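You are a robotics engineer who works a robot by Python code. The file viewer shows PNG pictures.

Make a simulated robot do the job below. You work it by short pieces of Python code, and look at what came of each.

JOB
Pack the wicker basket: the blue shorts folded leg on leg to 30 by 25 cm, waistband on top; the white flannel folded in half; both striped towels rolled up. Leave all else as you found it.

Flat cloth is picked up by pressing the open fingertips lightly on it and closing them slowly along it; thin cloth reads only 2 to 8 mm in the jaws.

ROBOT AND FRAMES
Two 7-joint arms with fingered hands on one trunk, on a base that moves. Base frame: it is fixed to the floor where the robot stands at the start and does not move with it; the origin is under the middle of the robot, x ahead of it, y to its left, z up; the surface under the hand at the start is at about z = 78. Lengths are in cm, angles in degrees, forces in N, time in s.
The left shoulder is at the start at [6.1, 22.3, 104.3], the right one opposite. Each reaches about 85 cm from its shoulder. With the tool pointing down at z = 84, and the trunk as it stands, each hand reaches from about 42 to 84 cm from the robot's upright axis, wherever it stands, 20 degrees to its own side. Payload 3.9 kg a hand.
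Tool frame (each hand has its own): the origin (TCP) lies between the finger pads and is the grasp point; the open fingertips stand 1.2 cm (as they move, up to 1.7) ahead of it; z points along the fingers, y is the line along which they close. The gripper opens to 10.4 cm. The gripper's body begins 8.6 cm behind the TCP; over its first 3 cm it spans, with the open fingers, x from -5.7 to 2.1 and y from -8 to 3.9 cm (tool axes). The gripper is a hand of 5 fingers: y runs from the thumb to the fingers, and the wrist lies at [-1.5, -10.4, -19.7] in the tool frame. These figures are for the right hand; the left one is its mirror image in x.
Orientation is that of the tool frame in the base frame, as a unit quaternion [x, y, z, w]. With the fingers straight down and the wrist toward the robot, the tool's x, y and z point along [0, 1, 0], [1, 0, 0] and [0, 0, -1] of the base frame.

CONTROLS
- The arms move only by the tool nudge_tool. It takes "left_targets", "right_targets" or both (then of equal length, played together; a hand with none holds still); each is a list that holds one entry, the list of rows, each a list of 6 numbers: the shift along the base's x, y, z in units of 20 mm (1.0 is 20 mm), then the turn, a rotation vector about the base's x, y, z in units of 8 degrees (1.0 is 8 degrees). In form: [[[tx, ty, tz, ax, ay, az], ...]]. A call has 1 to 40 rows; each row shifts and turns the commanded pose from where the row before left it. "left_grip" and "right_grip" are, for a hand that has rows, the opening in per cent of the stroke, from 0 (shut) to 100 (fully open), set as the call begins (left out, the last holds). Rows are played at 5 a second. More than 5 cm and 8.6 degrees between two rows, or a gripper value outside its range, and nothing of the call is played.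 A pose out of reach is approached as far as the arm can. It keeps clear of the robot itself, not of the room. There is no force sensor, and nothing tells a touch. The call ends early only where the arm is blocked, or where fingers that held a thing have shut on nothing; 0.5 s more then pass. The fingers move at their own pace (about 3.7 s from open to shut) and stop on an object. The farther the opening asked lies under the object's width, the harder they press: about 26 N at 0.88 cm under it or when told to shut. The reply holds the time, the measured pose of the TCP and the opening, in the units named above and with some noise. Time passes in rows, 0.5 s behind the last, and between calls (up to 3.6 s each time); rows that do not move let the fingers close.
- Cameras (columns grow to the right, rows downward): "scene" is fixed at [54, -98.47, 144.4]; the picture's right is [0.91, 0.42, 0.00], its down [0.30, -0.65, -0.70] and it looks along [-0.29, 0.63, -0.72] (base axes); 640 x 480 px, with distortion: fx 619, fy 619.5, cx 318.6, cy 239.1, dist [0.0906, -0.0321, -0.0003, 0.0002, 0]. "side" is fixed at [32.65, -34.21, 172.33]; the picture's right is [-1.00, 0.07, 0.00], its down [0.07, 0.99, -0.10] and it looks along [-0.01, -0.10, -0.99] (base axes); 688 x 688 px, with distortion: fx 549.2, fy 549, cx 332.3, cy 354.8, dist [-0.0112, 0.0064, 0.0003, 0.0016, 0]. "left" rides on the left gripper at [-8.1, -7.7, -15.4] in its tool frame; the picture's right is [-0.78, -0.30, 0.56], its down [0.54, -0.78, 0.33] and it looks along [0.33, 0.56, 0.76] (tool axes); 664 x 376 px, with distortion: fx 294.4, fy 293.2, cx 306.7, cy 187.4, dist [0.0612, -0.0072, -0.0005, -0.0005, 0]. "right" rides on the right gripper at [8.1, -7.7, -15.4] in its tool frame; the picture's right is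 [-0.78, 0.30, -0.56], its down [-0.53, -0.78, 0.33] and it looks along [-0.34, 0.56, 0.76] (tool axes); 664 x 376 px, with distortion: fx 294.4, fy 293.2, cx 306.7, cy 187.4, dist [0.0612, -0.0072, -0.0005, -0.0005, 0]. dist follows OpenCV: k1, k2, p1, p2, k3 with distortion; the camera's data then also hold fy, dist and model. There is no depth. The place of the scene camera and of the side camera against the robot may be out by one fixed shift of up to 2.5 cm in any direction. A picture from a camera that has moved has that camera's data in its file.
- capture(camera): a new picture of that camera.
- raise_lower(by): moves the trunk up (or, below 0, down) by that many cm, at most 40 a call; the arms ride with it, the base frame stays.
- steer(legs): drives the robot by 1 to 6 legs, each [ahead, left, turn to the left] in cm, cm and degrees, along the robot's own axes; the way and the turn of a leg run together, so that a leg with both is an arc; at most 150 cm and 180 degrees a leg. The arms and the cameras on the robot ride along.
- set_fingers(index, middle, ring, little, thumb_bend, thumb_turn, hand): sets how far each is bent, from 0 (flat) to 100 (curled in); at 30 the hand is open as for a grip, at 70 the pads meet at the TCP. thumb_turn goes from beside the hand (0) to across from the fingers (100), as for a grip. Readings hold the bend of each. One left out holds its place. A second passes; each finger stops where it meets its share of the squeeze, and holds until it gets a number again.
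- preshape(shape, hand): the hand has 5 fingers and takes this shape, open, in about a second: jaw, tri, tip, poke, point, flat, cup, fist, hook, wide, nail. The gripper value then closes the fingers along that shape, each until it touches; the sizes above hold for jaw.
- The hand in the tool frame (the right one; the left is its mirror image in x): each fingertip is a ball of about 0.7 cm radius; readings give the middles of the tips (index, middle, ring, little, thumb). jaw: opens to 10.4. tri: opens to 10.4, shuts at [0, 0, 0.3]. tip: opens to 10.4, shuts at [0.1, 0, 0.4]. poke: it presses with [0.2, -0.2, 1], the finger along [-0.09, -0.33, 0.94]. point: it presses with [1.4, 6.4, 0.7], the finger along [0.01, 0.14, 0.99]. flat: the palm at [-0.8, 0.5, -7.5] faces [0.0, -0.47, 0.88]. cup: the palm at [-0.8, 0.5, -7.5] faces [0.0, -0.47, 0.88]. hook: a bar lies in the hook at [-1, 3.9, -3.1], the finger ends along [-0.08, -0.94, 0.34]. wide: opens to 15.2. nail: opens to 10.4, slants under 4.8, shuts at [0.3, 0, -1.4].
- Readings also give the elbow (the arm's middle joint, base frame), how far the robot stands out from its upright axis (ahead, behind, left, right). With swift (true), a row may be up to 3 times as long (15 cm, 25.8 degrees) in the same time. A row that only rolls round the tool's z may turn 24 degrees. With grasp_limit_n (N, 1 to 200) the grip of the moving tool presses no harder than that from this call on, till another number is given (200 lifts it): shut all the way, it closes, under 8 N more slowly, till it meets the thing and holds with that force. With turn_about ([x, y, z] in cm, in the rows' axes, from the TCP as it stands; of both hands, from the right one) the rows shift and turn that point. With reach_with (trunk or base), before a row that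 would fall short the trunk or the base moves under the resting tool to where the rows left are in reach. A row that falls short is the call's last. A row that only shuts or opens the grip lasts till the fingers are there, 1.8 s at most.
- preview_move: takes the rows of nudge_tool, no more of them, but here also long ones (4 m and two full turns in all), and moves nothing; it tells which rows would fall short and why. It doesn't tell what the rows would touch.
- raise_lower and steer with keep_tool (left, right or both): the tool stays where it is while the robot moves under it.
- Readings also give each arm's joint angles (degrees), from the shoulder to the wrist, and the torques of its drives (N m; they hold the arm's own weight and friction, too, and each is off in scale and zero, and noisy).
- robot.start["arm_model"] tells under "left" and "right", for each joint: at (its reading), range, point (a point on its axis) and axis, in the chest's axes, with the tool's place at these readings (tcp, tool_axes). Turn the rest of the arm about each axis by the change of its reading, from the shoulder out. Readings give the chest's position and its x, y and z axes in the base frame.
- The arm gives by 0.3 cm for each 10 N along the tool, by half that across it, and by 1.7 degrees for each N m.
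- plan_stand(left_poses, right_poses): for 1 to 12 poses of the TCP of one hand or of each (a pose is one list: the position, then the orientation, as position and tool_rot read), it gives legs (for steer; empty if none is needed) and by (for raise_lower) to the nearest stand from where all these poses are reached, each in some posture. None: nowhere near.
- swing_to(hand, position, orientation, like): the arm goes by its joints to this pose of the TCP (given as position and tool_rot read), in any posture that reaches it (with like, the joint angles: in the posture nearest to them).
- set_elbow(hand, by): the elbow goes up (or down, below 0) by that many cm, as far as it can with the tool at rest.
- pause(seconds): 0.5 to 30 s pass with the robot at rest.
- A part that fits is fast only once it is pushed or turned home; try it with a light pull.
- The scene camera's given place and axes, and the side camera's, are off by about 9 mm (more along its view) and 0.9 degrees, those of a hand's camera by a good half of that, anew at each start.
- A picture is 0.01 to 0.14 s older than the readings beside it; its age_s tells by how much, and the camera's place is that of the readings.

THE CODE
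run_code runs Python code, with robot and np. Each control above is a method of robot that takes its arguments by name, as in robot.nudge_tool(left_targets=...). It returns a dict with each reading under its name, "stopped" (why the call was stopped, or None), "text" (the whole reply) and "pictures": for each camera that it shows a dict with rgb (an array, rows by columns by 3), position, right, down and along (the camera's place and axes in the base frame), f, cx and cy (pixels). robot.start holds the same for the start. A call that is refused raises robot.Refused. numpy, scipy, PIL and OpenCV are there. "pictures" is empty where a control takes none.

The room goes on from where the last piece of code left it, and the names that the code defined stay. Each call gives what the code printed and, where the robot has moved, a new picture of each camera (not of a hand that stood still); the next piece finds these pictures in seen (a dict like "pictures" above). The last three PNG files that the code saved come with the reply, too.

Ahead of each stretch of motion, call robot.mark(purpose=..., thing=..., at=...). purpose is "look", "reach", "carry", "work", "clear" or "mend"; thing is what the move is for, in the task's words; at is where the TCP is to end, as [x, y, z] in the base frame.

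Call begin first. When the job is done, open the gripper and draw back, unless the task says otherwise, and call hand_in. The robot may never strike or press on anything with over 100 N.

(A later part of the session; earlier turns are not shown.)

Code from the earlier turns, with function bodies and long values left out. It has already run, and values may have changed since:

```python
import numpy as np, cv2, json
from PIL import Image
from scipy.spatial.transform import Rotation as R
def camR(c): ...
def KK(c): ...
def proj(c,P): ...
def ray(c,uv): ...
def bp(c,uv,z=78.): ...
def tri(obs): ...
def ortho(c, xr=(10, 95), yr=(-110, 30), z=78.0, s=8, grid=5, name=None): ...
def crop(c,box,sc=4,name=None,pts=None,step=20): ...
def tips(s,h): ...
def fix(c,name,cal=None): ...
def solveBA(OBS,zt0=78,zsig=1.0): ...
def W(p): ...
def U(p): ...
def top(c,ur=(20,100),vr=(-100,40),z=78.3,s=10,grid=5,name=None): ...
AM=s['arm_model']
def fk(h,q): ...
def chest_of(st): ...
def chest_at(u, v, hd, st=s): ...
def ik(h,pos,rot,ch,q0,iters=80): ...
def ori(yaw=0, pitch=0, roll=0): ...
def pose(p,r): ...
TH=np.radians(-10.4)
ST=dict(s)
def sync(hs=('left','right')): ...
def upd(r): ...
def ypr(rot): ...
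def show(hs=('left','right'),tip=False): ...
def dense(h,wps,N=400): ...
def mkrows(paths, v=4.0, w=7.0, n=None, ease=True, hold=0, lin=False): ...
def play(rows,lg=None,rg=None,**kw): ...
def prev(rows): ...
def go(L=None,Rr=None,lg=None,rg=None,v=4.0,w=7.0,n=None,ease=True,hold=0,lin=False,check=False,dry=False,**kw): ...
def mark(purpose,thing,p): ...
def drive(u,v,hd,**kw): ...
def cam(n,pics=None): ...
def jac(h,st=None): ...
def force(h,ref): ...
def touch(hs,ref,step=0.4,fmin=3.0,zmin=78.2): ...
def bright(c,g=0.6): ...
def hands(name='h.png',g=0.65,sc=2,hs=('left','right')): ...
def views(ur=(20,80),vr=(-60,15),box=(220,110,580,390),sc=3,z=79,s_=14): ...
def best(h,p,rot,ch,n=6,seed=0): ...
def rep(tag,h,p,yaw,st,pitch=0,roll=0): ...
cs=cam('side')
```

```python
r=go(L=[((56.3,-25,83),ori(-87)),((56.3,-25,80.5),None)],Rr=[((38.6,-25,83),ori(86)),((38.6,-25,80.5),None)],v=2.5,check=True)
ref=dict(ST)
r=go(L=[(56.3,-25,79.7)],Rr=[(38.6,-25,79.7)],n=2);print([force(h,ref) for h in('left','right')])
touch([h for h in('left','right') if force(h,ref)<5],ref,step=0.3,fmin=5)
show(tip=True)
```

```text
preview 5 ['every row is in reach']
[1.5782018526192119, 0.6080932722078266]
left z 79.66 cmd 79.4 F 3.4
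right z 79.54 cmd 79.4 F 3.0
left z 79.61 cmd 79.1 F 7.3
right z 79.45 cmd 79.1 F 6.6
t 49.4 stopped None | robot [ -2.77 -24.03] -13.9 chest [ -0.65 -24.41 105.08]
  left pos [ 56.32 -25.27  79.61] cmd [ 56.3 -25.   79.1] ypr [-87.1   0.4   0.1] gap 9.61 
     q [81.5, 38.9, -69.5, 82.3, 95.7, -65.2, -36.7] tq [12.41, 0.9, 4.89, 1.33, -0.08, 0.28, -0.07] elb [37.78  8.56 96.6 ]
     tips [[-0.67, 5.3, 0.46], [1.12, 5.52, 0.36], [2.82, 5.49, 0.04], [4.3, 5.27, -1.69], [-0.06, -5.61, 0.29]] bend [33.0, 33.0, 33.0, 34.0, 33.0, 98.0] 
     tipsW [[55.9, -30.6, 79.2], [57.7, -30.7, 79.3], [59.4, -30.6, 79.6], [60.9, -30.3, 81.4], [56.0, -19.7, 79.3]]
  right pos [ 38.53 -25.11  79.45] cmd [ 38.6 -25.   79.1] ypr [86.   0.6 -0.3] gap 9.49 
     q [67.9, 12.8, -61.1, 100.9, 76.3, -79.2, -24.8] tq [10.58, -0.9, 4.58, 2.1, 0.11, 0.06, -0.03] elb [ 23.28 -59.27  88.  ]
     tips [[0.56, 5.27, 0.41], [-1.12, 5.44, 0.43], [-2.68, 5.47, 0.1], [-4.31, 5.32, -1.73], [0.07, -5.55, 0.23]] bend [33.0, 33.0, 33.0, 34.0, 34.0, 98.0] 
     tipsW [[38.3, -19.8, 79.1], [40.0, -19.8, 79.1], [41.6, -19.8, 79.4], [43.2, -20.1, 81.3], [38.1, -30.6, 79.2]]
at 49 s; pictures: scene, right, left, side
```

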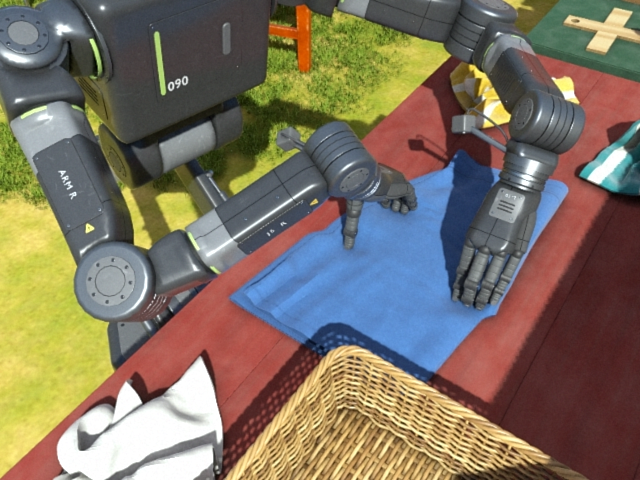

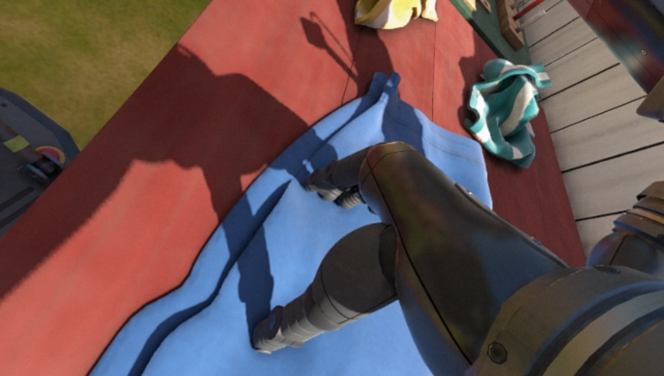

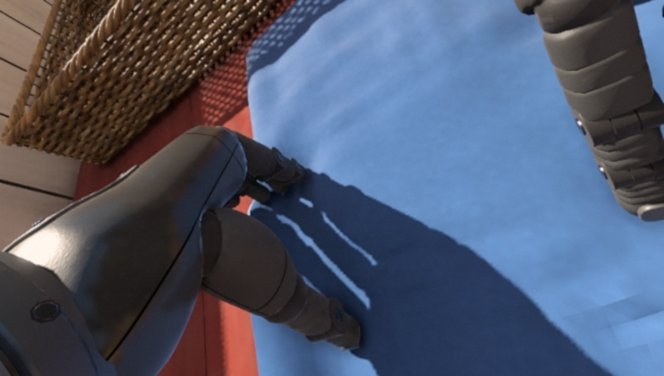

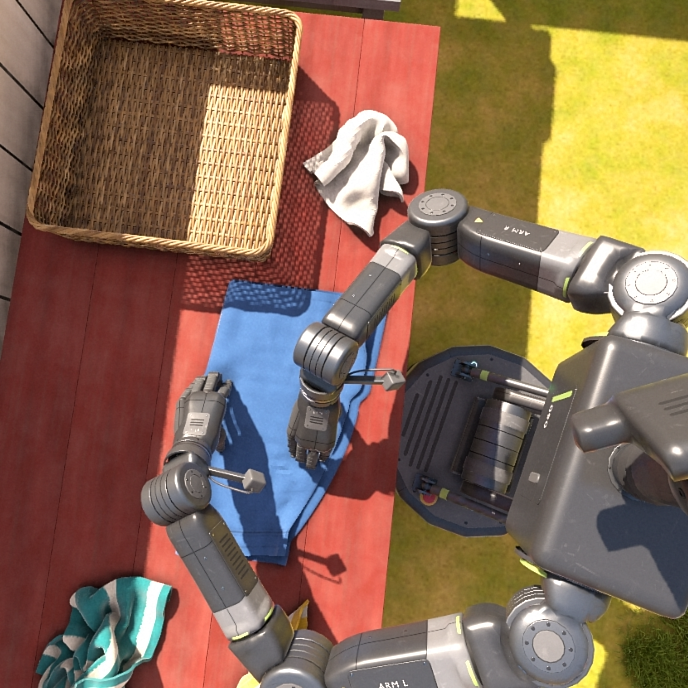

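```python
def shut(hs=('left','right'),n=18,g=0,**kw):
    return play({h:np.zeros((n,6)) for h in hs},lg=g if 'left' in hs else None,rg=g if 'right' in hs else None,**kw)
shut()
show(tip=True);print([force(h,ref) for h in('left','right')]);views();hands()
```

```text
t 57.4 stopped None | robot [ -2.77 -24.03] -13.9 chest [ -0.7  -24.41 105.07]
  left pos [ 56.22 -25.34  79.77] cmd [ 56.3 -25.   79.1] ypr [-87.3   0.6   0.2] gap 2.42 
     q [81.5, 38.9, -69.3, 82.4, 95.9, -65.2, -36.8] tq [11.43, 2.03, 3.95, 0.66, -0.65, 0.09, 0.02] elb [37.87  8.58 96.6 ]
     tips [[-0.55, 2.94, 0.37], [1.13, 2.84, 0.5], [2.79, 2.56, -0.01], [4.34, 2.79, -1.15], [-0.21, 0.75, -0.38]] bend [52.0, 54.0, 56.0, 56.0, 79.0, 100.0] 
     tipsW [[55.8, -28.3, 79.4], [57.5, -28.1, 79.3], [59.1, -27.8, 79.8], [60.7, -27.9, 81.0], [56.0, -26.1, 80.2]]
  right pos [ 38.59 -25.09  79.53] cmd [ 38.6 -25.   79.1] ypr [85.9  0.6 -0.4] gap 2.14 
     q [68.0, 12.8, -61.0, 100.8, 76.2, -79.2, -24.7] tq [10.5, -0.82, 3.86, 2.36, 0.19, -0.3, 0.06] elb [ 23.36 -59.15  88.1 ]
     tips [[0.53, 2.55, 0.41], [-1.09, 2.14, 0.33], [-2.65, 1.98, 0.01], [-4.37, 2.23, -1.25], [0.19, 0.57, -0.45]] bend [56.0, 59.0, 60.0, 60.0, 80.0, 100.0] 
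     tipsW [[38.2, -22.5, 79.1], [39.8, -23.0, 79.2], [41.4, -23.3, 79.6], [43.1, -23.2, 80.8], [38.4, -24.5, 80.0]]
[9.597344344796817, 7.493137742417691]
at 59 s; pictures: scene, right, left, side, c1.png, o1.png, h.png
```

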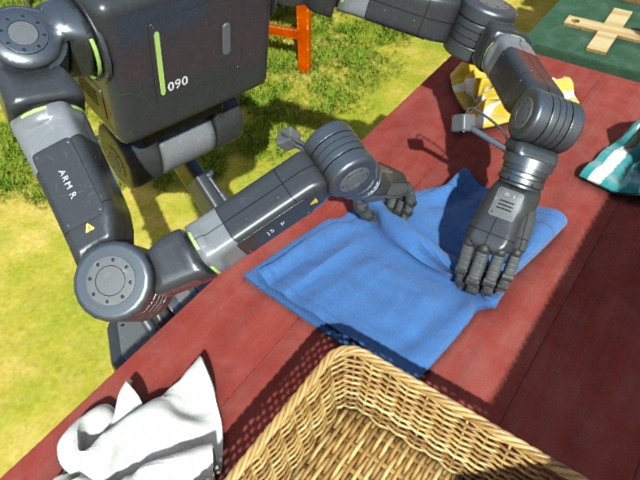

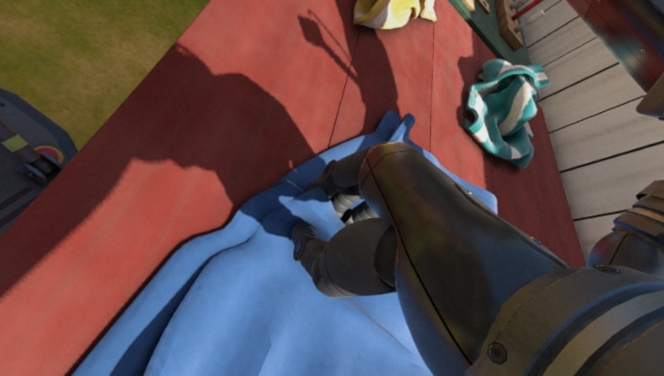

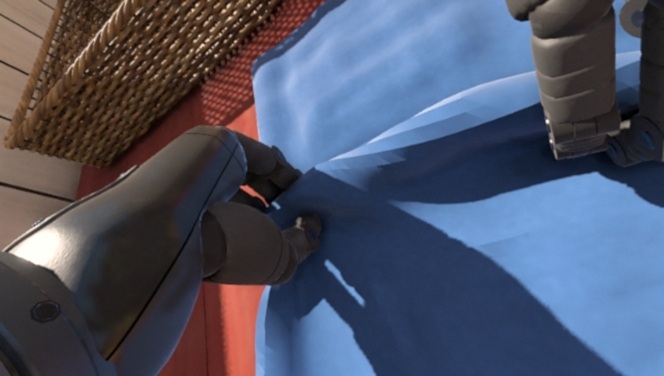

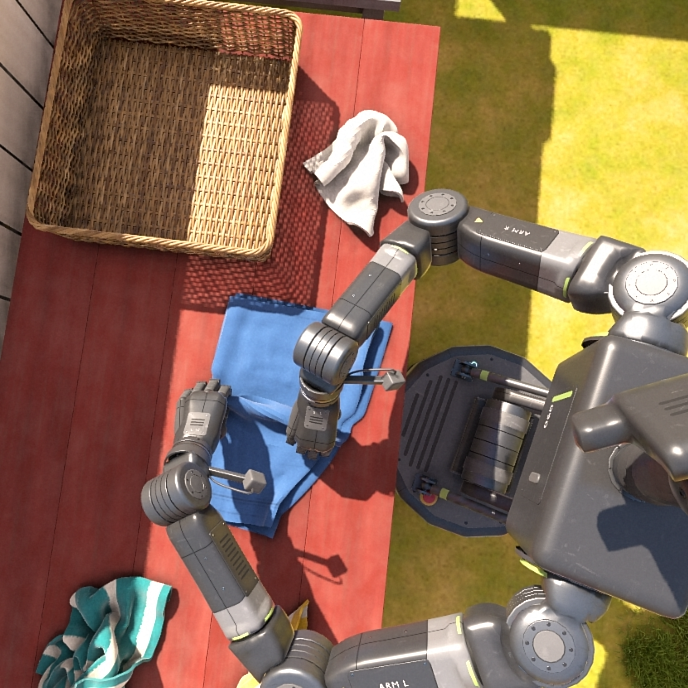

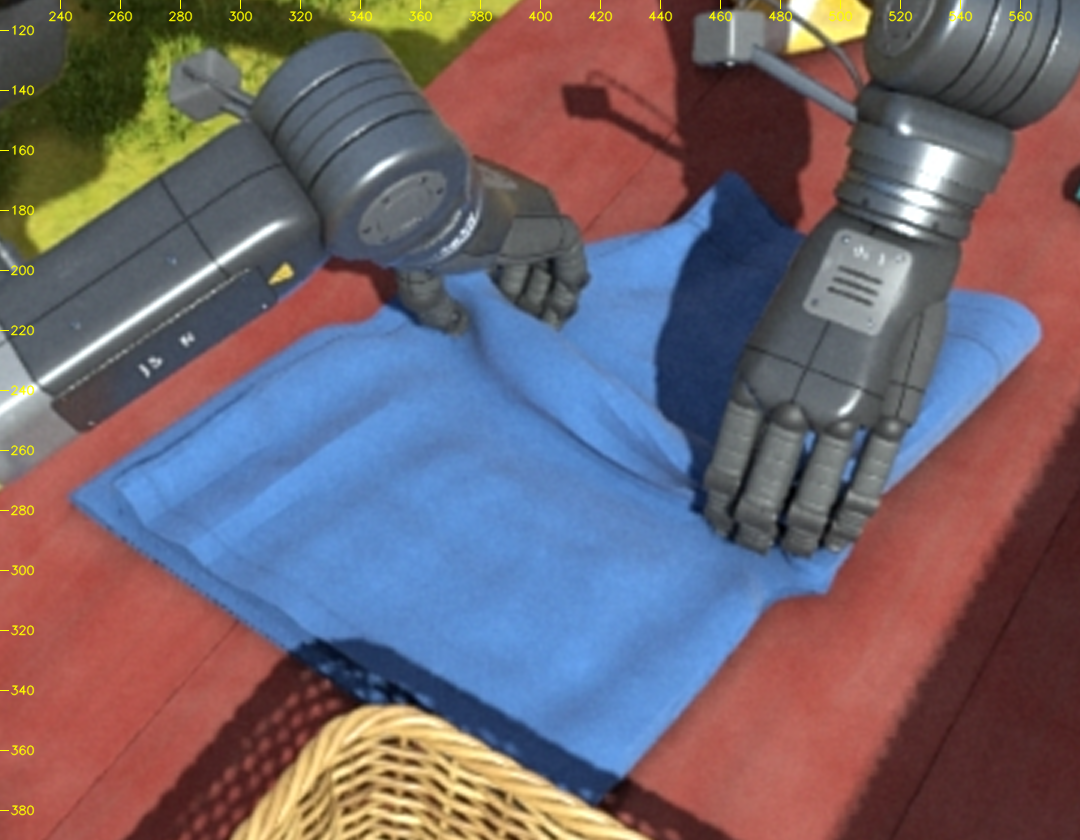

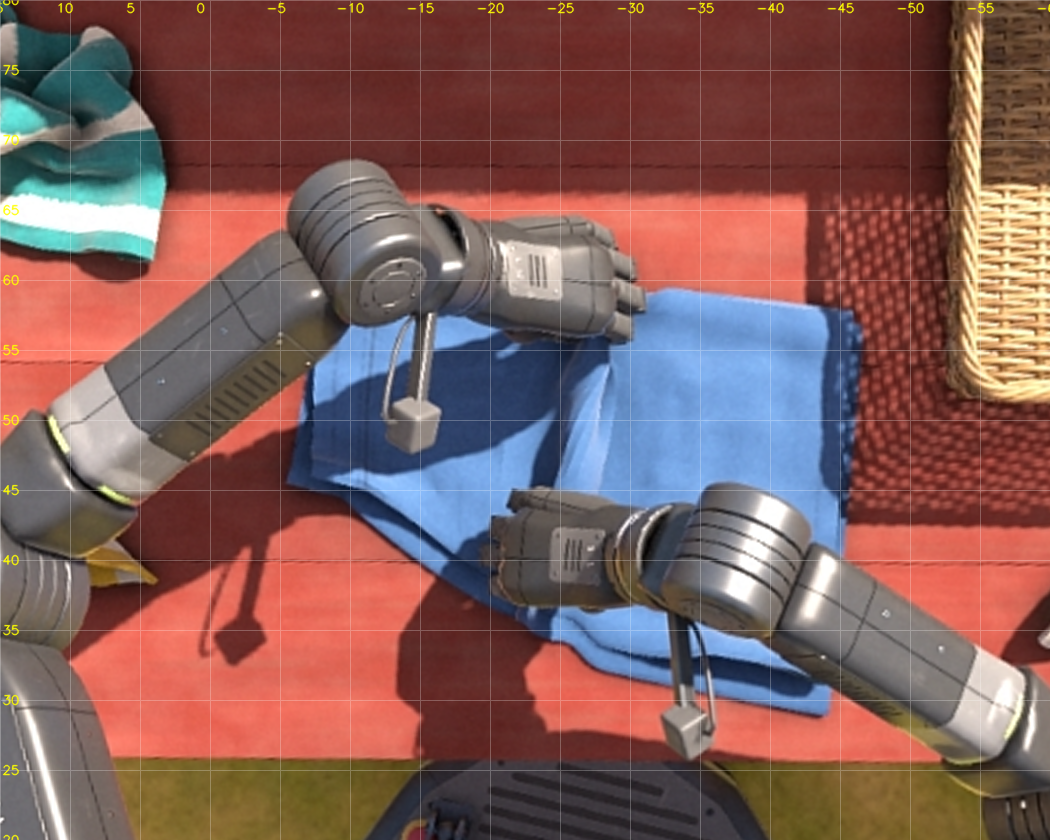

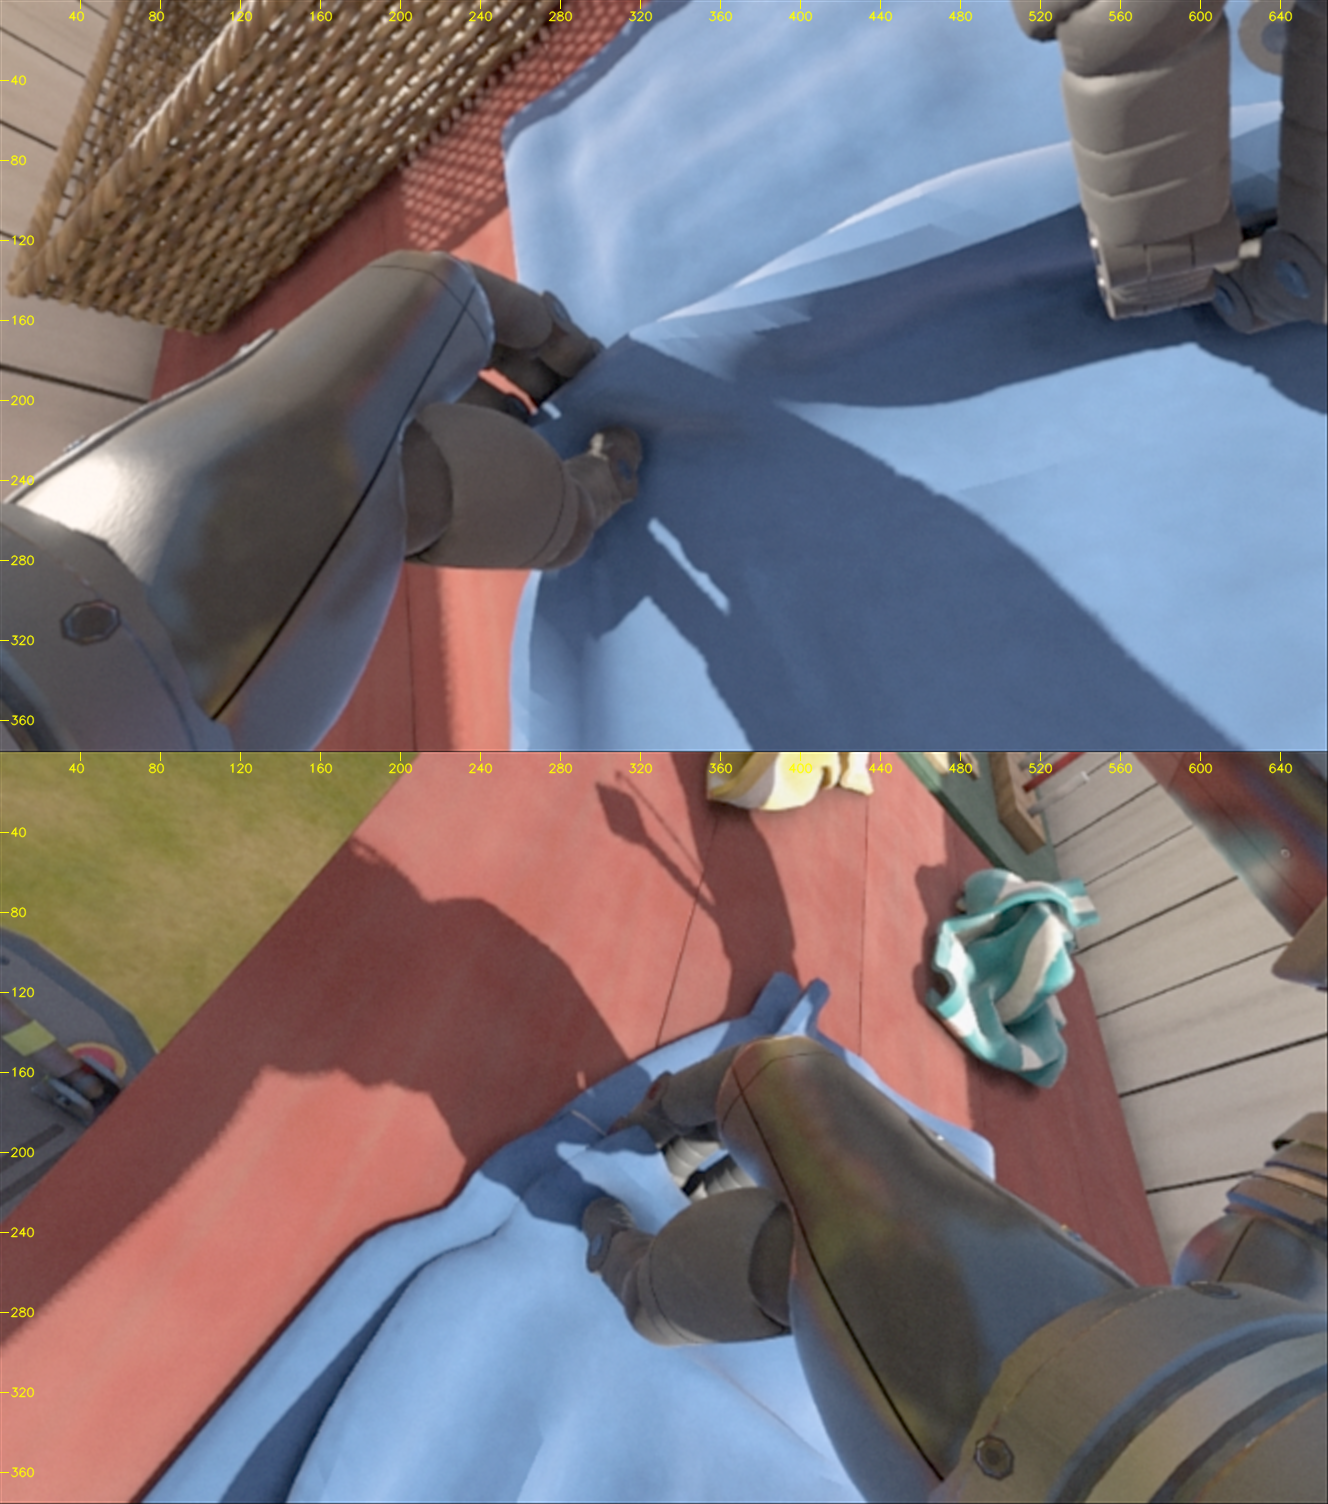

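```python
mark('carry','blue shorts',(79,-80,82))
r=go(L=[(56.3,-25,80.6),(56.3,-24.3,88)],Rr=[(38.6,-25,80.6),(38.8,-25.5,88)],v=1.0)
show(tip=True);views();hands()
```

```text
t 62.1 stopped None | robot [ -2.77 -24.03] -13.9 chest [ -0.51 -24.4  105.14]
  left pos [ 56.32 -24.52  88.11] cmd [ 56.3 -24.3  88. ] ypr [-87.1   0.   -0.1] gap 2.01 
     q [89.6, 39.5, -66.9, 83.3, 99.2, -73.6, -32.5] tq [16.91, 1.04, 8.04, 1.32, 0.4, 0.67, 0.05] elb [ 38.46   8.69 100.5 ]
     tips [[-0.49, 3.01, 0.42], [1.09, 2.53, 0.45], [2.81, 2.26, 0.02], [4.27, 2.6, -1.15], [-0.38, 0.89, -0.3]] bend [53.0, 56.0, 58.0, 58.0, 78.0, 100.0] 
     tipsW [[56.0, -27.5, 87.7], [57.5, -27.0, 87.7], [59.2, -26.6, 88.1], [60.7, -26.9, 89.3], [56.0, -25.4, 88.4]]
  right pos [ 38.77 -25.61  88.04] cmd [ 38.8 -25.5  88. ] ypr [86.1  0.1 -0.1] gap 2.01 
     q [76.7, 10.8, -55.7, 101.2, 83.1, -86.6, -19.2] tq [14.05, -1.17, 7.16, 2.6, 0.47, 0.54, 0.05] elb [ 25.84 -58.8   92.7 ]
     tips [[0.6, 2.46, 0.32], [-1.24, 2.11, 0.4], [-2.7, 1.87, 0.03], [-4.32, 2.08, -1.26], [0.19, 0.57, -0.45]] bend [57.0, 59.0, 61.0, 61.0, 79.0, 100.0] 
     tipsW [[38.3, -23.1, 87.7], [40.2, -23.6, 87.6], [41.6, -23.9, 88.0], [43.2, -23.8, 89.3], [38.6, -25.0, 88.5]]
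at 62 s; pictures: scene, right, left, side, c1.png, o1.png, h.png
```

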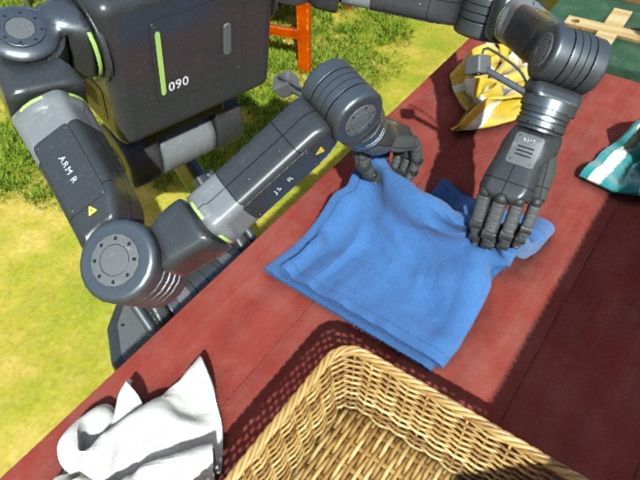

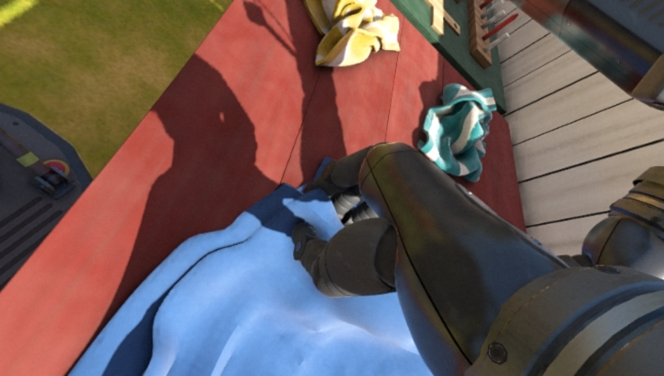

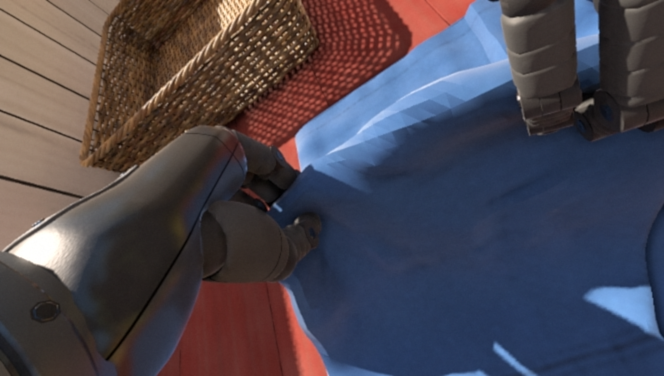

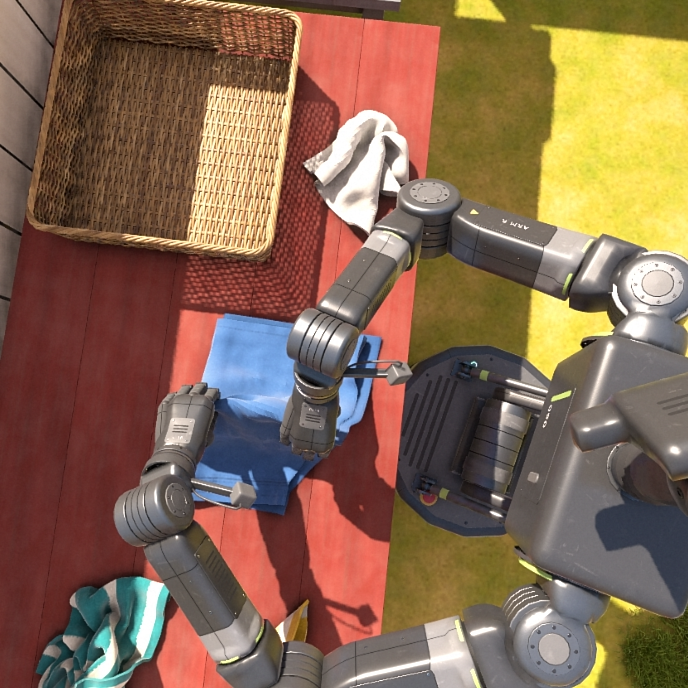

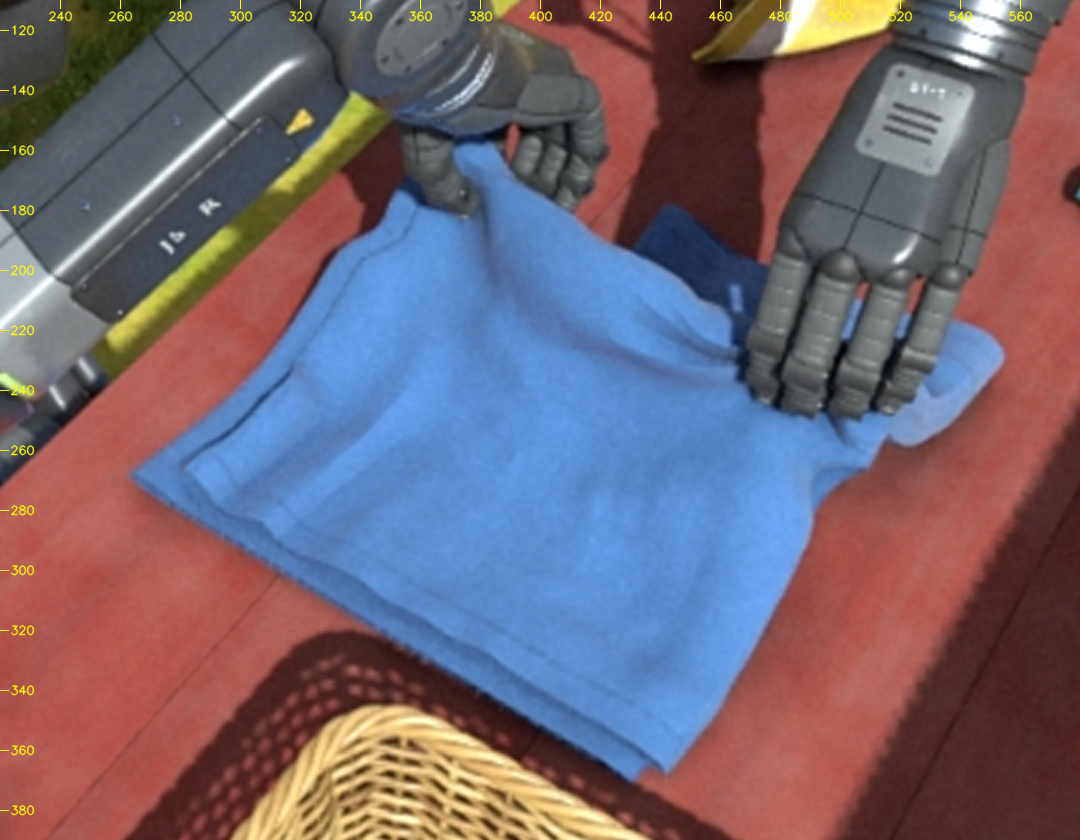

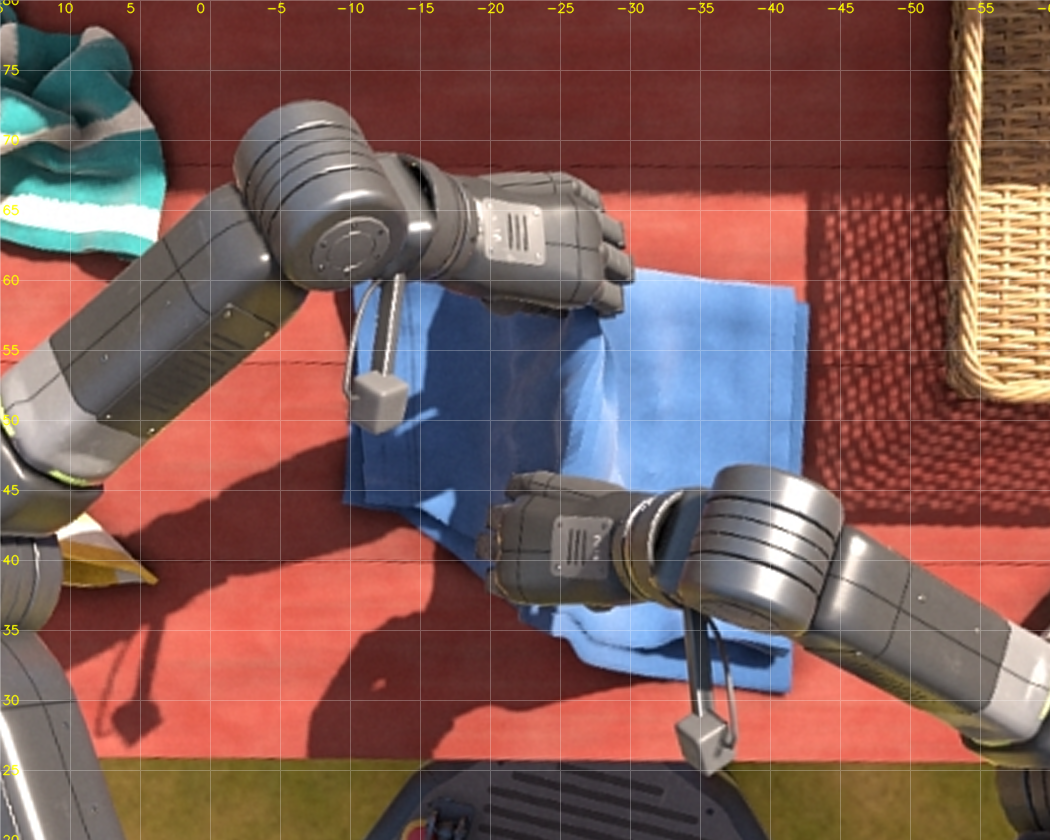

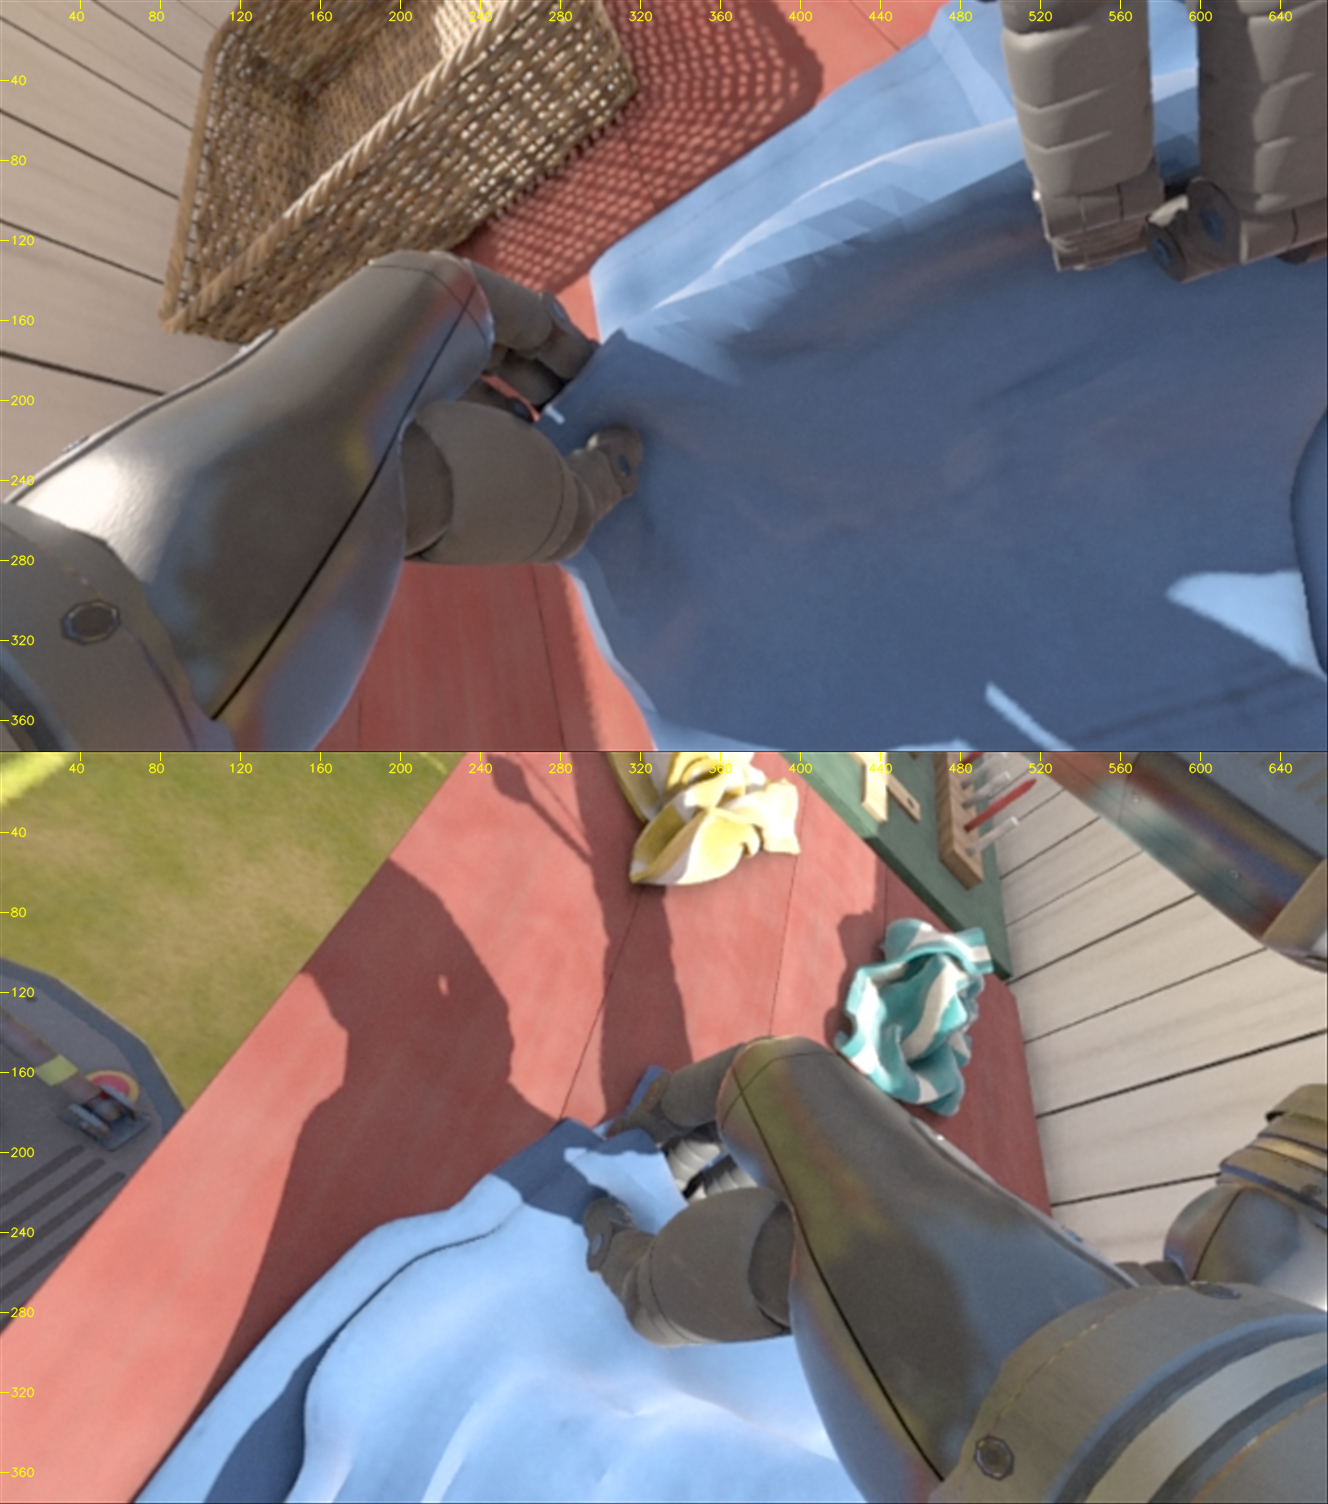

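```python
c1=cam('scene');c2=cam('side')
a=crop(c1,(60,0,300,220),4);b=crop(c2,(470,320,690,540),4)
Image.fromarray(np.hstack([a,b])).save('c1.png')
for st in[(8,-56,-20),(8,-56,-14)]:
    rep('hi','left',(78.5,-56,109),-87,st,roll=15);rep('hi','right',(61,-57.2,109),86,st,roll=-15)
for st in[(8,-70,-20),(8,-70,-14)]:
    rep('mid','left',(78.5,-62,100),-87,st,roll=8);rep('mid','right',(61,-63,100),86,st,roll=-8)
    rep('lo','left',(78.5,-80,82),-87,st);rep('lo','right',(61,-81,82),86,st)
```

```text
hi   left   (78.5, -56, 109) yaw -87 st (8, -56, -20) err 0.0 margin 28 [115.  31. -66.  49.  98. -87. -50.] elb [ 53. -32. 113.]
hi   right  (61, -57.2, 109) yaw 86 st (8, -56, -20) err 0.0 margin 21 [127.  -2. -86.  57. 128. -70. -48.] elb [ 34. -86. 119.]
hi   left   (78.5, -56, 109) yaw -87 st (8, -56, -14) err 0.0 margin 28 [116.  19. -66.  37.  98. -87. -56.] elb [ 50. -34. 114.]
hi   right  (61, -57.2, 109) yaw 86 st (8, -56, -14) err 0.0 margin 27 [115.   4. -65.  66. 103. -81. -37.] elb [ 39. -87. 113.]
mid  left   (78.5, -62, 100) yaw -87 st (8, -70, -20) err 0.0 margin 28 [106.  43. -66.  56. 103. -87. -54.] elb [ 52. -39. 107.]
mid  right  (61, -63, 100) yaw 86 st (8, -70, -20) err 0.0 margin 9 [118. -14. -87.  51. 123. -67. -44.] elb [ 37. -94. 114.]
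lo   left   (78.5, -80, 82) yaw -87 st (8, -70, -20) err 0.0 margin 34 [ 92.  18. -69.  36. 100. -72. -56.] elb [ 54. -54. 100.]
lo   right  (61, -81, 82) yaw 86 st (8, -70, -20) err 0.0 margin 31 [ 89.   8. -75.  63. 104. -75. -55.] elb [  35. -106.   99.]
mid  left   (78.5, -62, 100) yaw -87 st (8, -70, -14) err 0.0 margin 28 [107.  32. -66.  46. 103. -87. -59.] elb [ 51. -41. 108.]
mid  right  (61, -63, 100) yaw 86 st (8, -70, -14) err 0.0 margin 18 [118.  -5. -88.  61. 120. -65. -38.] elb [ 40. -96. 114.]
lo   left   (78.5, -80, 82) yaw -87 st (8, -70, -14) err 0.3 margin 2 [ 101.   -2. -145.    7.    0.   71.  106.] elb [ 50. -60. 103.]
lo   right  (61, -81, 82) yaw 86 st (8, -70, -14) err 0.0 margin 41 [ 88.  18. -75.  72. 104. -73. -51.] elb [  37. -108.   98.]
at 62 s; pictures: c1.png
```

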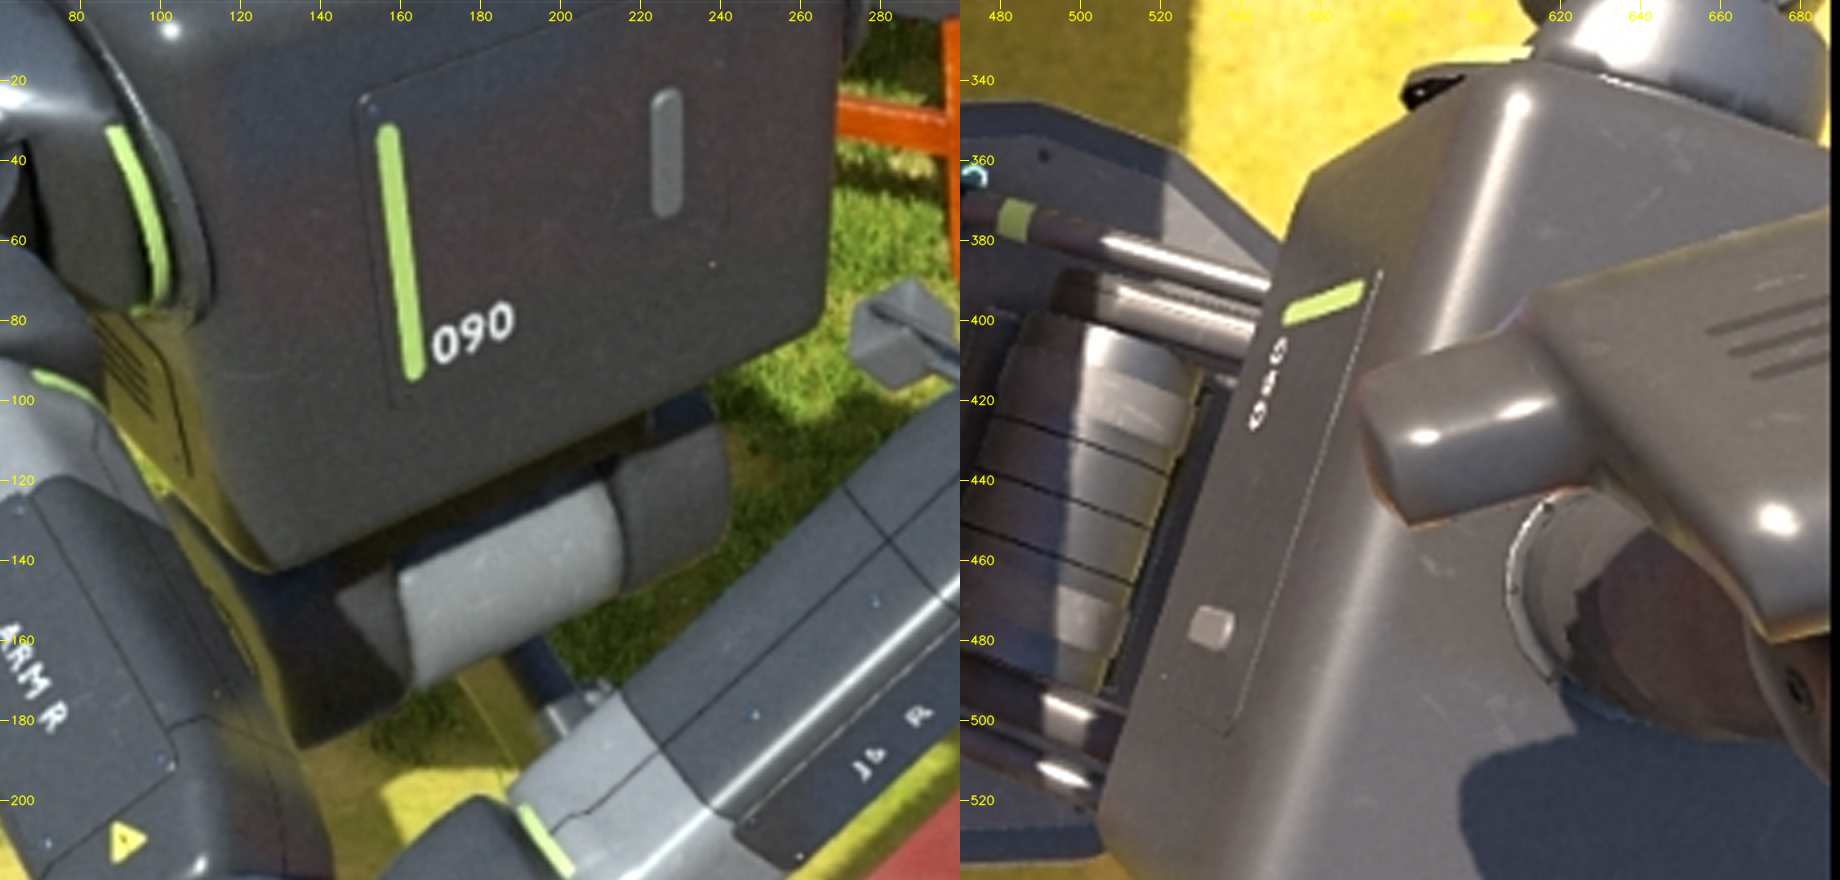

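```python
x,y,hd=ST['robot x, y, heading']
for a,b in[((163,94),(551,400)),((157,32),(570,392)),((126,141),(558,364)),((265,80),(505,523))]:
    P,e=tri([(c1,a),(c2,b)]);print(R.from_euler('z',-hd,degrees=True).apply(P-[x,y,0]),e)
```

```text
[10.68 -6.32 93.99] [0.205141343007148, 0.20514134300714268]
[ 12.69  -6.38 104.64] [0.1027484429487068, 0.1027484429487185]
[  9.03 -13.11  87.69] [0.24351083246038968, 0.24351083246037808]
[ 9.66 13.2  88.21] [0.049588278829391104, 0.04958827882938825]
at 62 s; pictures: none, as the robot has not moved
```

```python
def track(h,path,ch,q0):
    q=np.array(q0,float);rg=np.array(AM[h]['range']);out=[]
    for p,r_ in path:
        q,er,el=ik(h,W(p),r_,ch,q,60);m=np.minimum(q-rg[:,0],rg[:,1]-q)
        out.append((round(er,1),int(m.min()),int(m.argmin())+1,int(U(el)[2])))
    return out
Lp=[((78.5,-60,111),ori(-85,0,14)),((78.5,-61,102),ori(-85,0,10)),((78.5,-72,92),ori(-85,0,5)),((78.5,-82,82),ori(-85))]
Rp=[((61,-62.5,111),ori(80,0,-14)),((61,-63.5,102),ori(80,0,-10)),((61,-74.5,92),ori(82,0,-5)),((61,-84.5,82),ori(84))]
for st in[(9,-68,-14),(9,-68,-18),(9,-68,-22),(10,-66,-18),(11,-66,-14)]:
    print(st,track('left',Lp,chest_at(*st),ST['left_joint angles']),track('right',Rp,chest_at(*st),ST['right_joint angles']))
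```

```text
(9, -68, -14) [(np.float64(0.0), 22, 6, 113), (np.float64(0.0), 28, 6, 108), (np.float64(0.0), 37, 6, 104), (np.float64(0.3), 5, 4, 102)] [(np.float64(0.0), 12, 2, 111), (np.float64(0.0), 16, 2, 104), (np.float64(0.0), 27, 6, 96), (np.float64(0.0), 26, 6, 92)]
(9, -68, -18) [(np.float64(0.0), 21, 6, 112), (np.float64(0.0), 27, 6, 107), (np.float64(0.0), 38, 6, 103), (np.float64(0.0), 26, 4, 100)] [(np.float64(0.0), 6, 2, 112), (np.float64(0.0), 11, 2, 105), (np.float64(0.0), 26, 2, 97), (np.float64(0.0), 26, 6, 92)]
(9, -68, -22) [(np.float64(0.0), 20, 6, 111), (np.float64(0.0), 27, 6, 107), (np.float64(0.0), 38, 6, 103), (np.float64(0.0), 38, 4, 99)] [(np.float64(0.0), 2, 2, 113), (np.float64(0.0), 6, 2, 106), (np.float64(0.0), 21, 2, 98), (np.float64(0.0), 27, 6, 93)]
(10, -66, -18) [(np.float64(0.0), 22, 6, 112), (np.float64(0.0), 29, 6, 107), (np.float64(0.0), 39, 6, 103), (np.float64(0.0), 28, 4, 100)] [(np.float64(0.0), 10, 2, 111), (np.float64(0.0), 14, 2, 104), (np.float64(0.0), 26, 6, 97), (np.float64(0.0), 25, 6, 92)]
(11, -66, -14) [(np.float64(0.0), 23, 6, 113), (np.float64(0.0), 29, 6, 107), (np.float64(0.0), 39, 6, 103), (np.float64(0.0), 20, 4, 101)] [(np.float64(0.0), 16, 2, 110), (np.float64(0.0), 20, 2, 103), (np.float64(0.0), 25, 6, 96), (np.float64(0.0), 26, 6, 91)]
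at 62 s; pictures: none, as the robot has not moved
```

```python
# robot will shift by (+13.3,-42) and turn -2 deg; put the hands where that brings them over the basket
def back(p,st_to):
    x,y,hd=ST['robot x, y, heading'];u0,v0=U([x,y,0])[:2];h0=hd-np.degrees(TH)
    d=R.from_euler('z',h0-st_to[2],degrees=True).apply(np.array(p)-[st_to[0],st_to[1],0]);return d+[u0,v0,0]
STB=(10.5,-66,-16)
pl,pr=back((78.5,-60,112),STB),back((61,-62.5,112),STB);print(pl,pr)
r=go(L=[((57,-23.5,101),ori(-86,0,5)),(pl,ori(-83,0,14))],Rr=[((39.5,-25.3,101),ori(84,0,-5)),(pr,ori(82,0,-14))],v=2.5,check=True)
show();views(box=(220,60,600,390))
crop(cam('side'),(260,0,460,80),6,'c2.png')
```

```text
[ 64.97 -15.55 112.  ] [ 47.57 -18.69 112.  ]
preview 14 ['every row is in reach']
t 65.7 stopped None | robot [ -2.77 -24.03] -13.9 chest [ -0.44 -24.36 105.04]
  left pos [ 64.93 -15.74 112.07] cmd [ 64.97 -15.55 112.  ] ypr [-83.   -0.3  14. ] gap 1.98 
     q [117.4, 32.8, -62.8, 51.8, 97.8, -93.0, -47.8] tq [17.18, -0.95, 5.53, 1.61, 0.16, 0.99, 0.05] elb [ 38.55   5.45 113.8 ]
  right pos [ 47.59 -18.82 111.97] cmd [ 47.57 -18.69 112.  ] ypr [ 82.1   0.  -13.8] gap 1.92 
     q [117.4, -5.2, -59.4, 63.8, 96.4, -83.9, -25.2] tq [15.56, 1.49, 7.32, 0.74, 0.0, 0.72, 0.12] elb [ 28.49 -49.98 115.1 ]
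at 67 s; pictures: scene, right, left, side, c1.png, o1.png, c2.png
```

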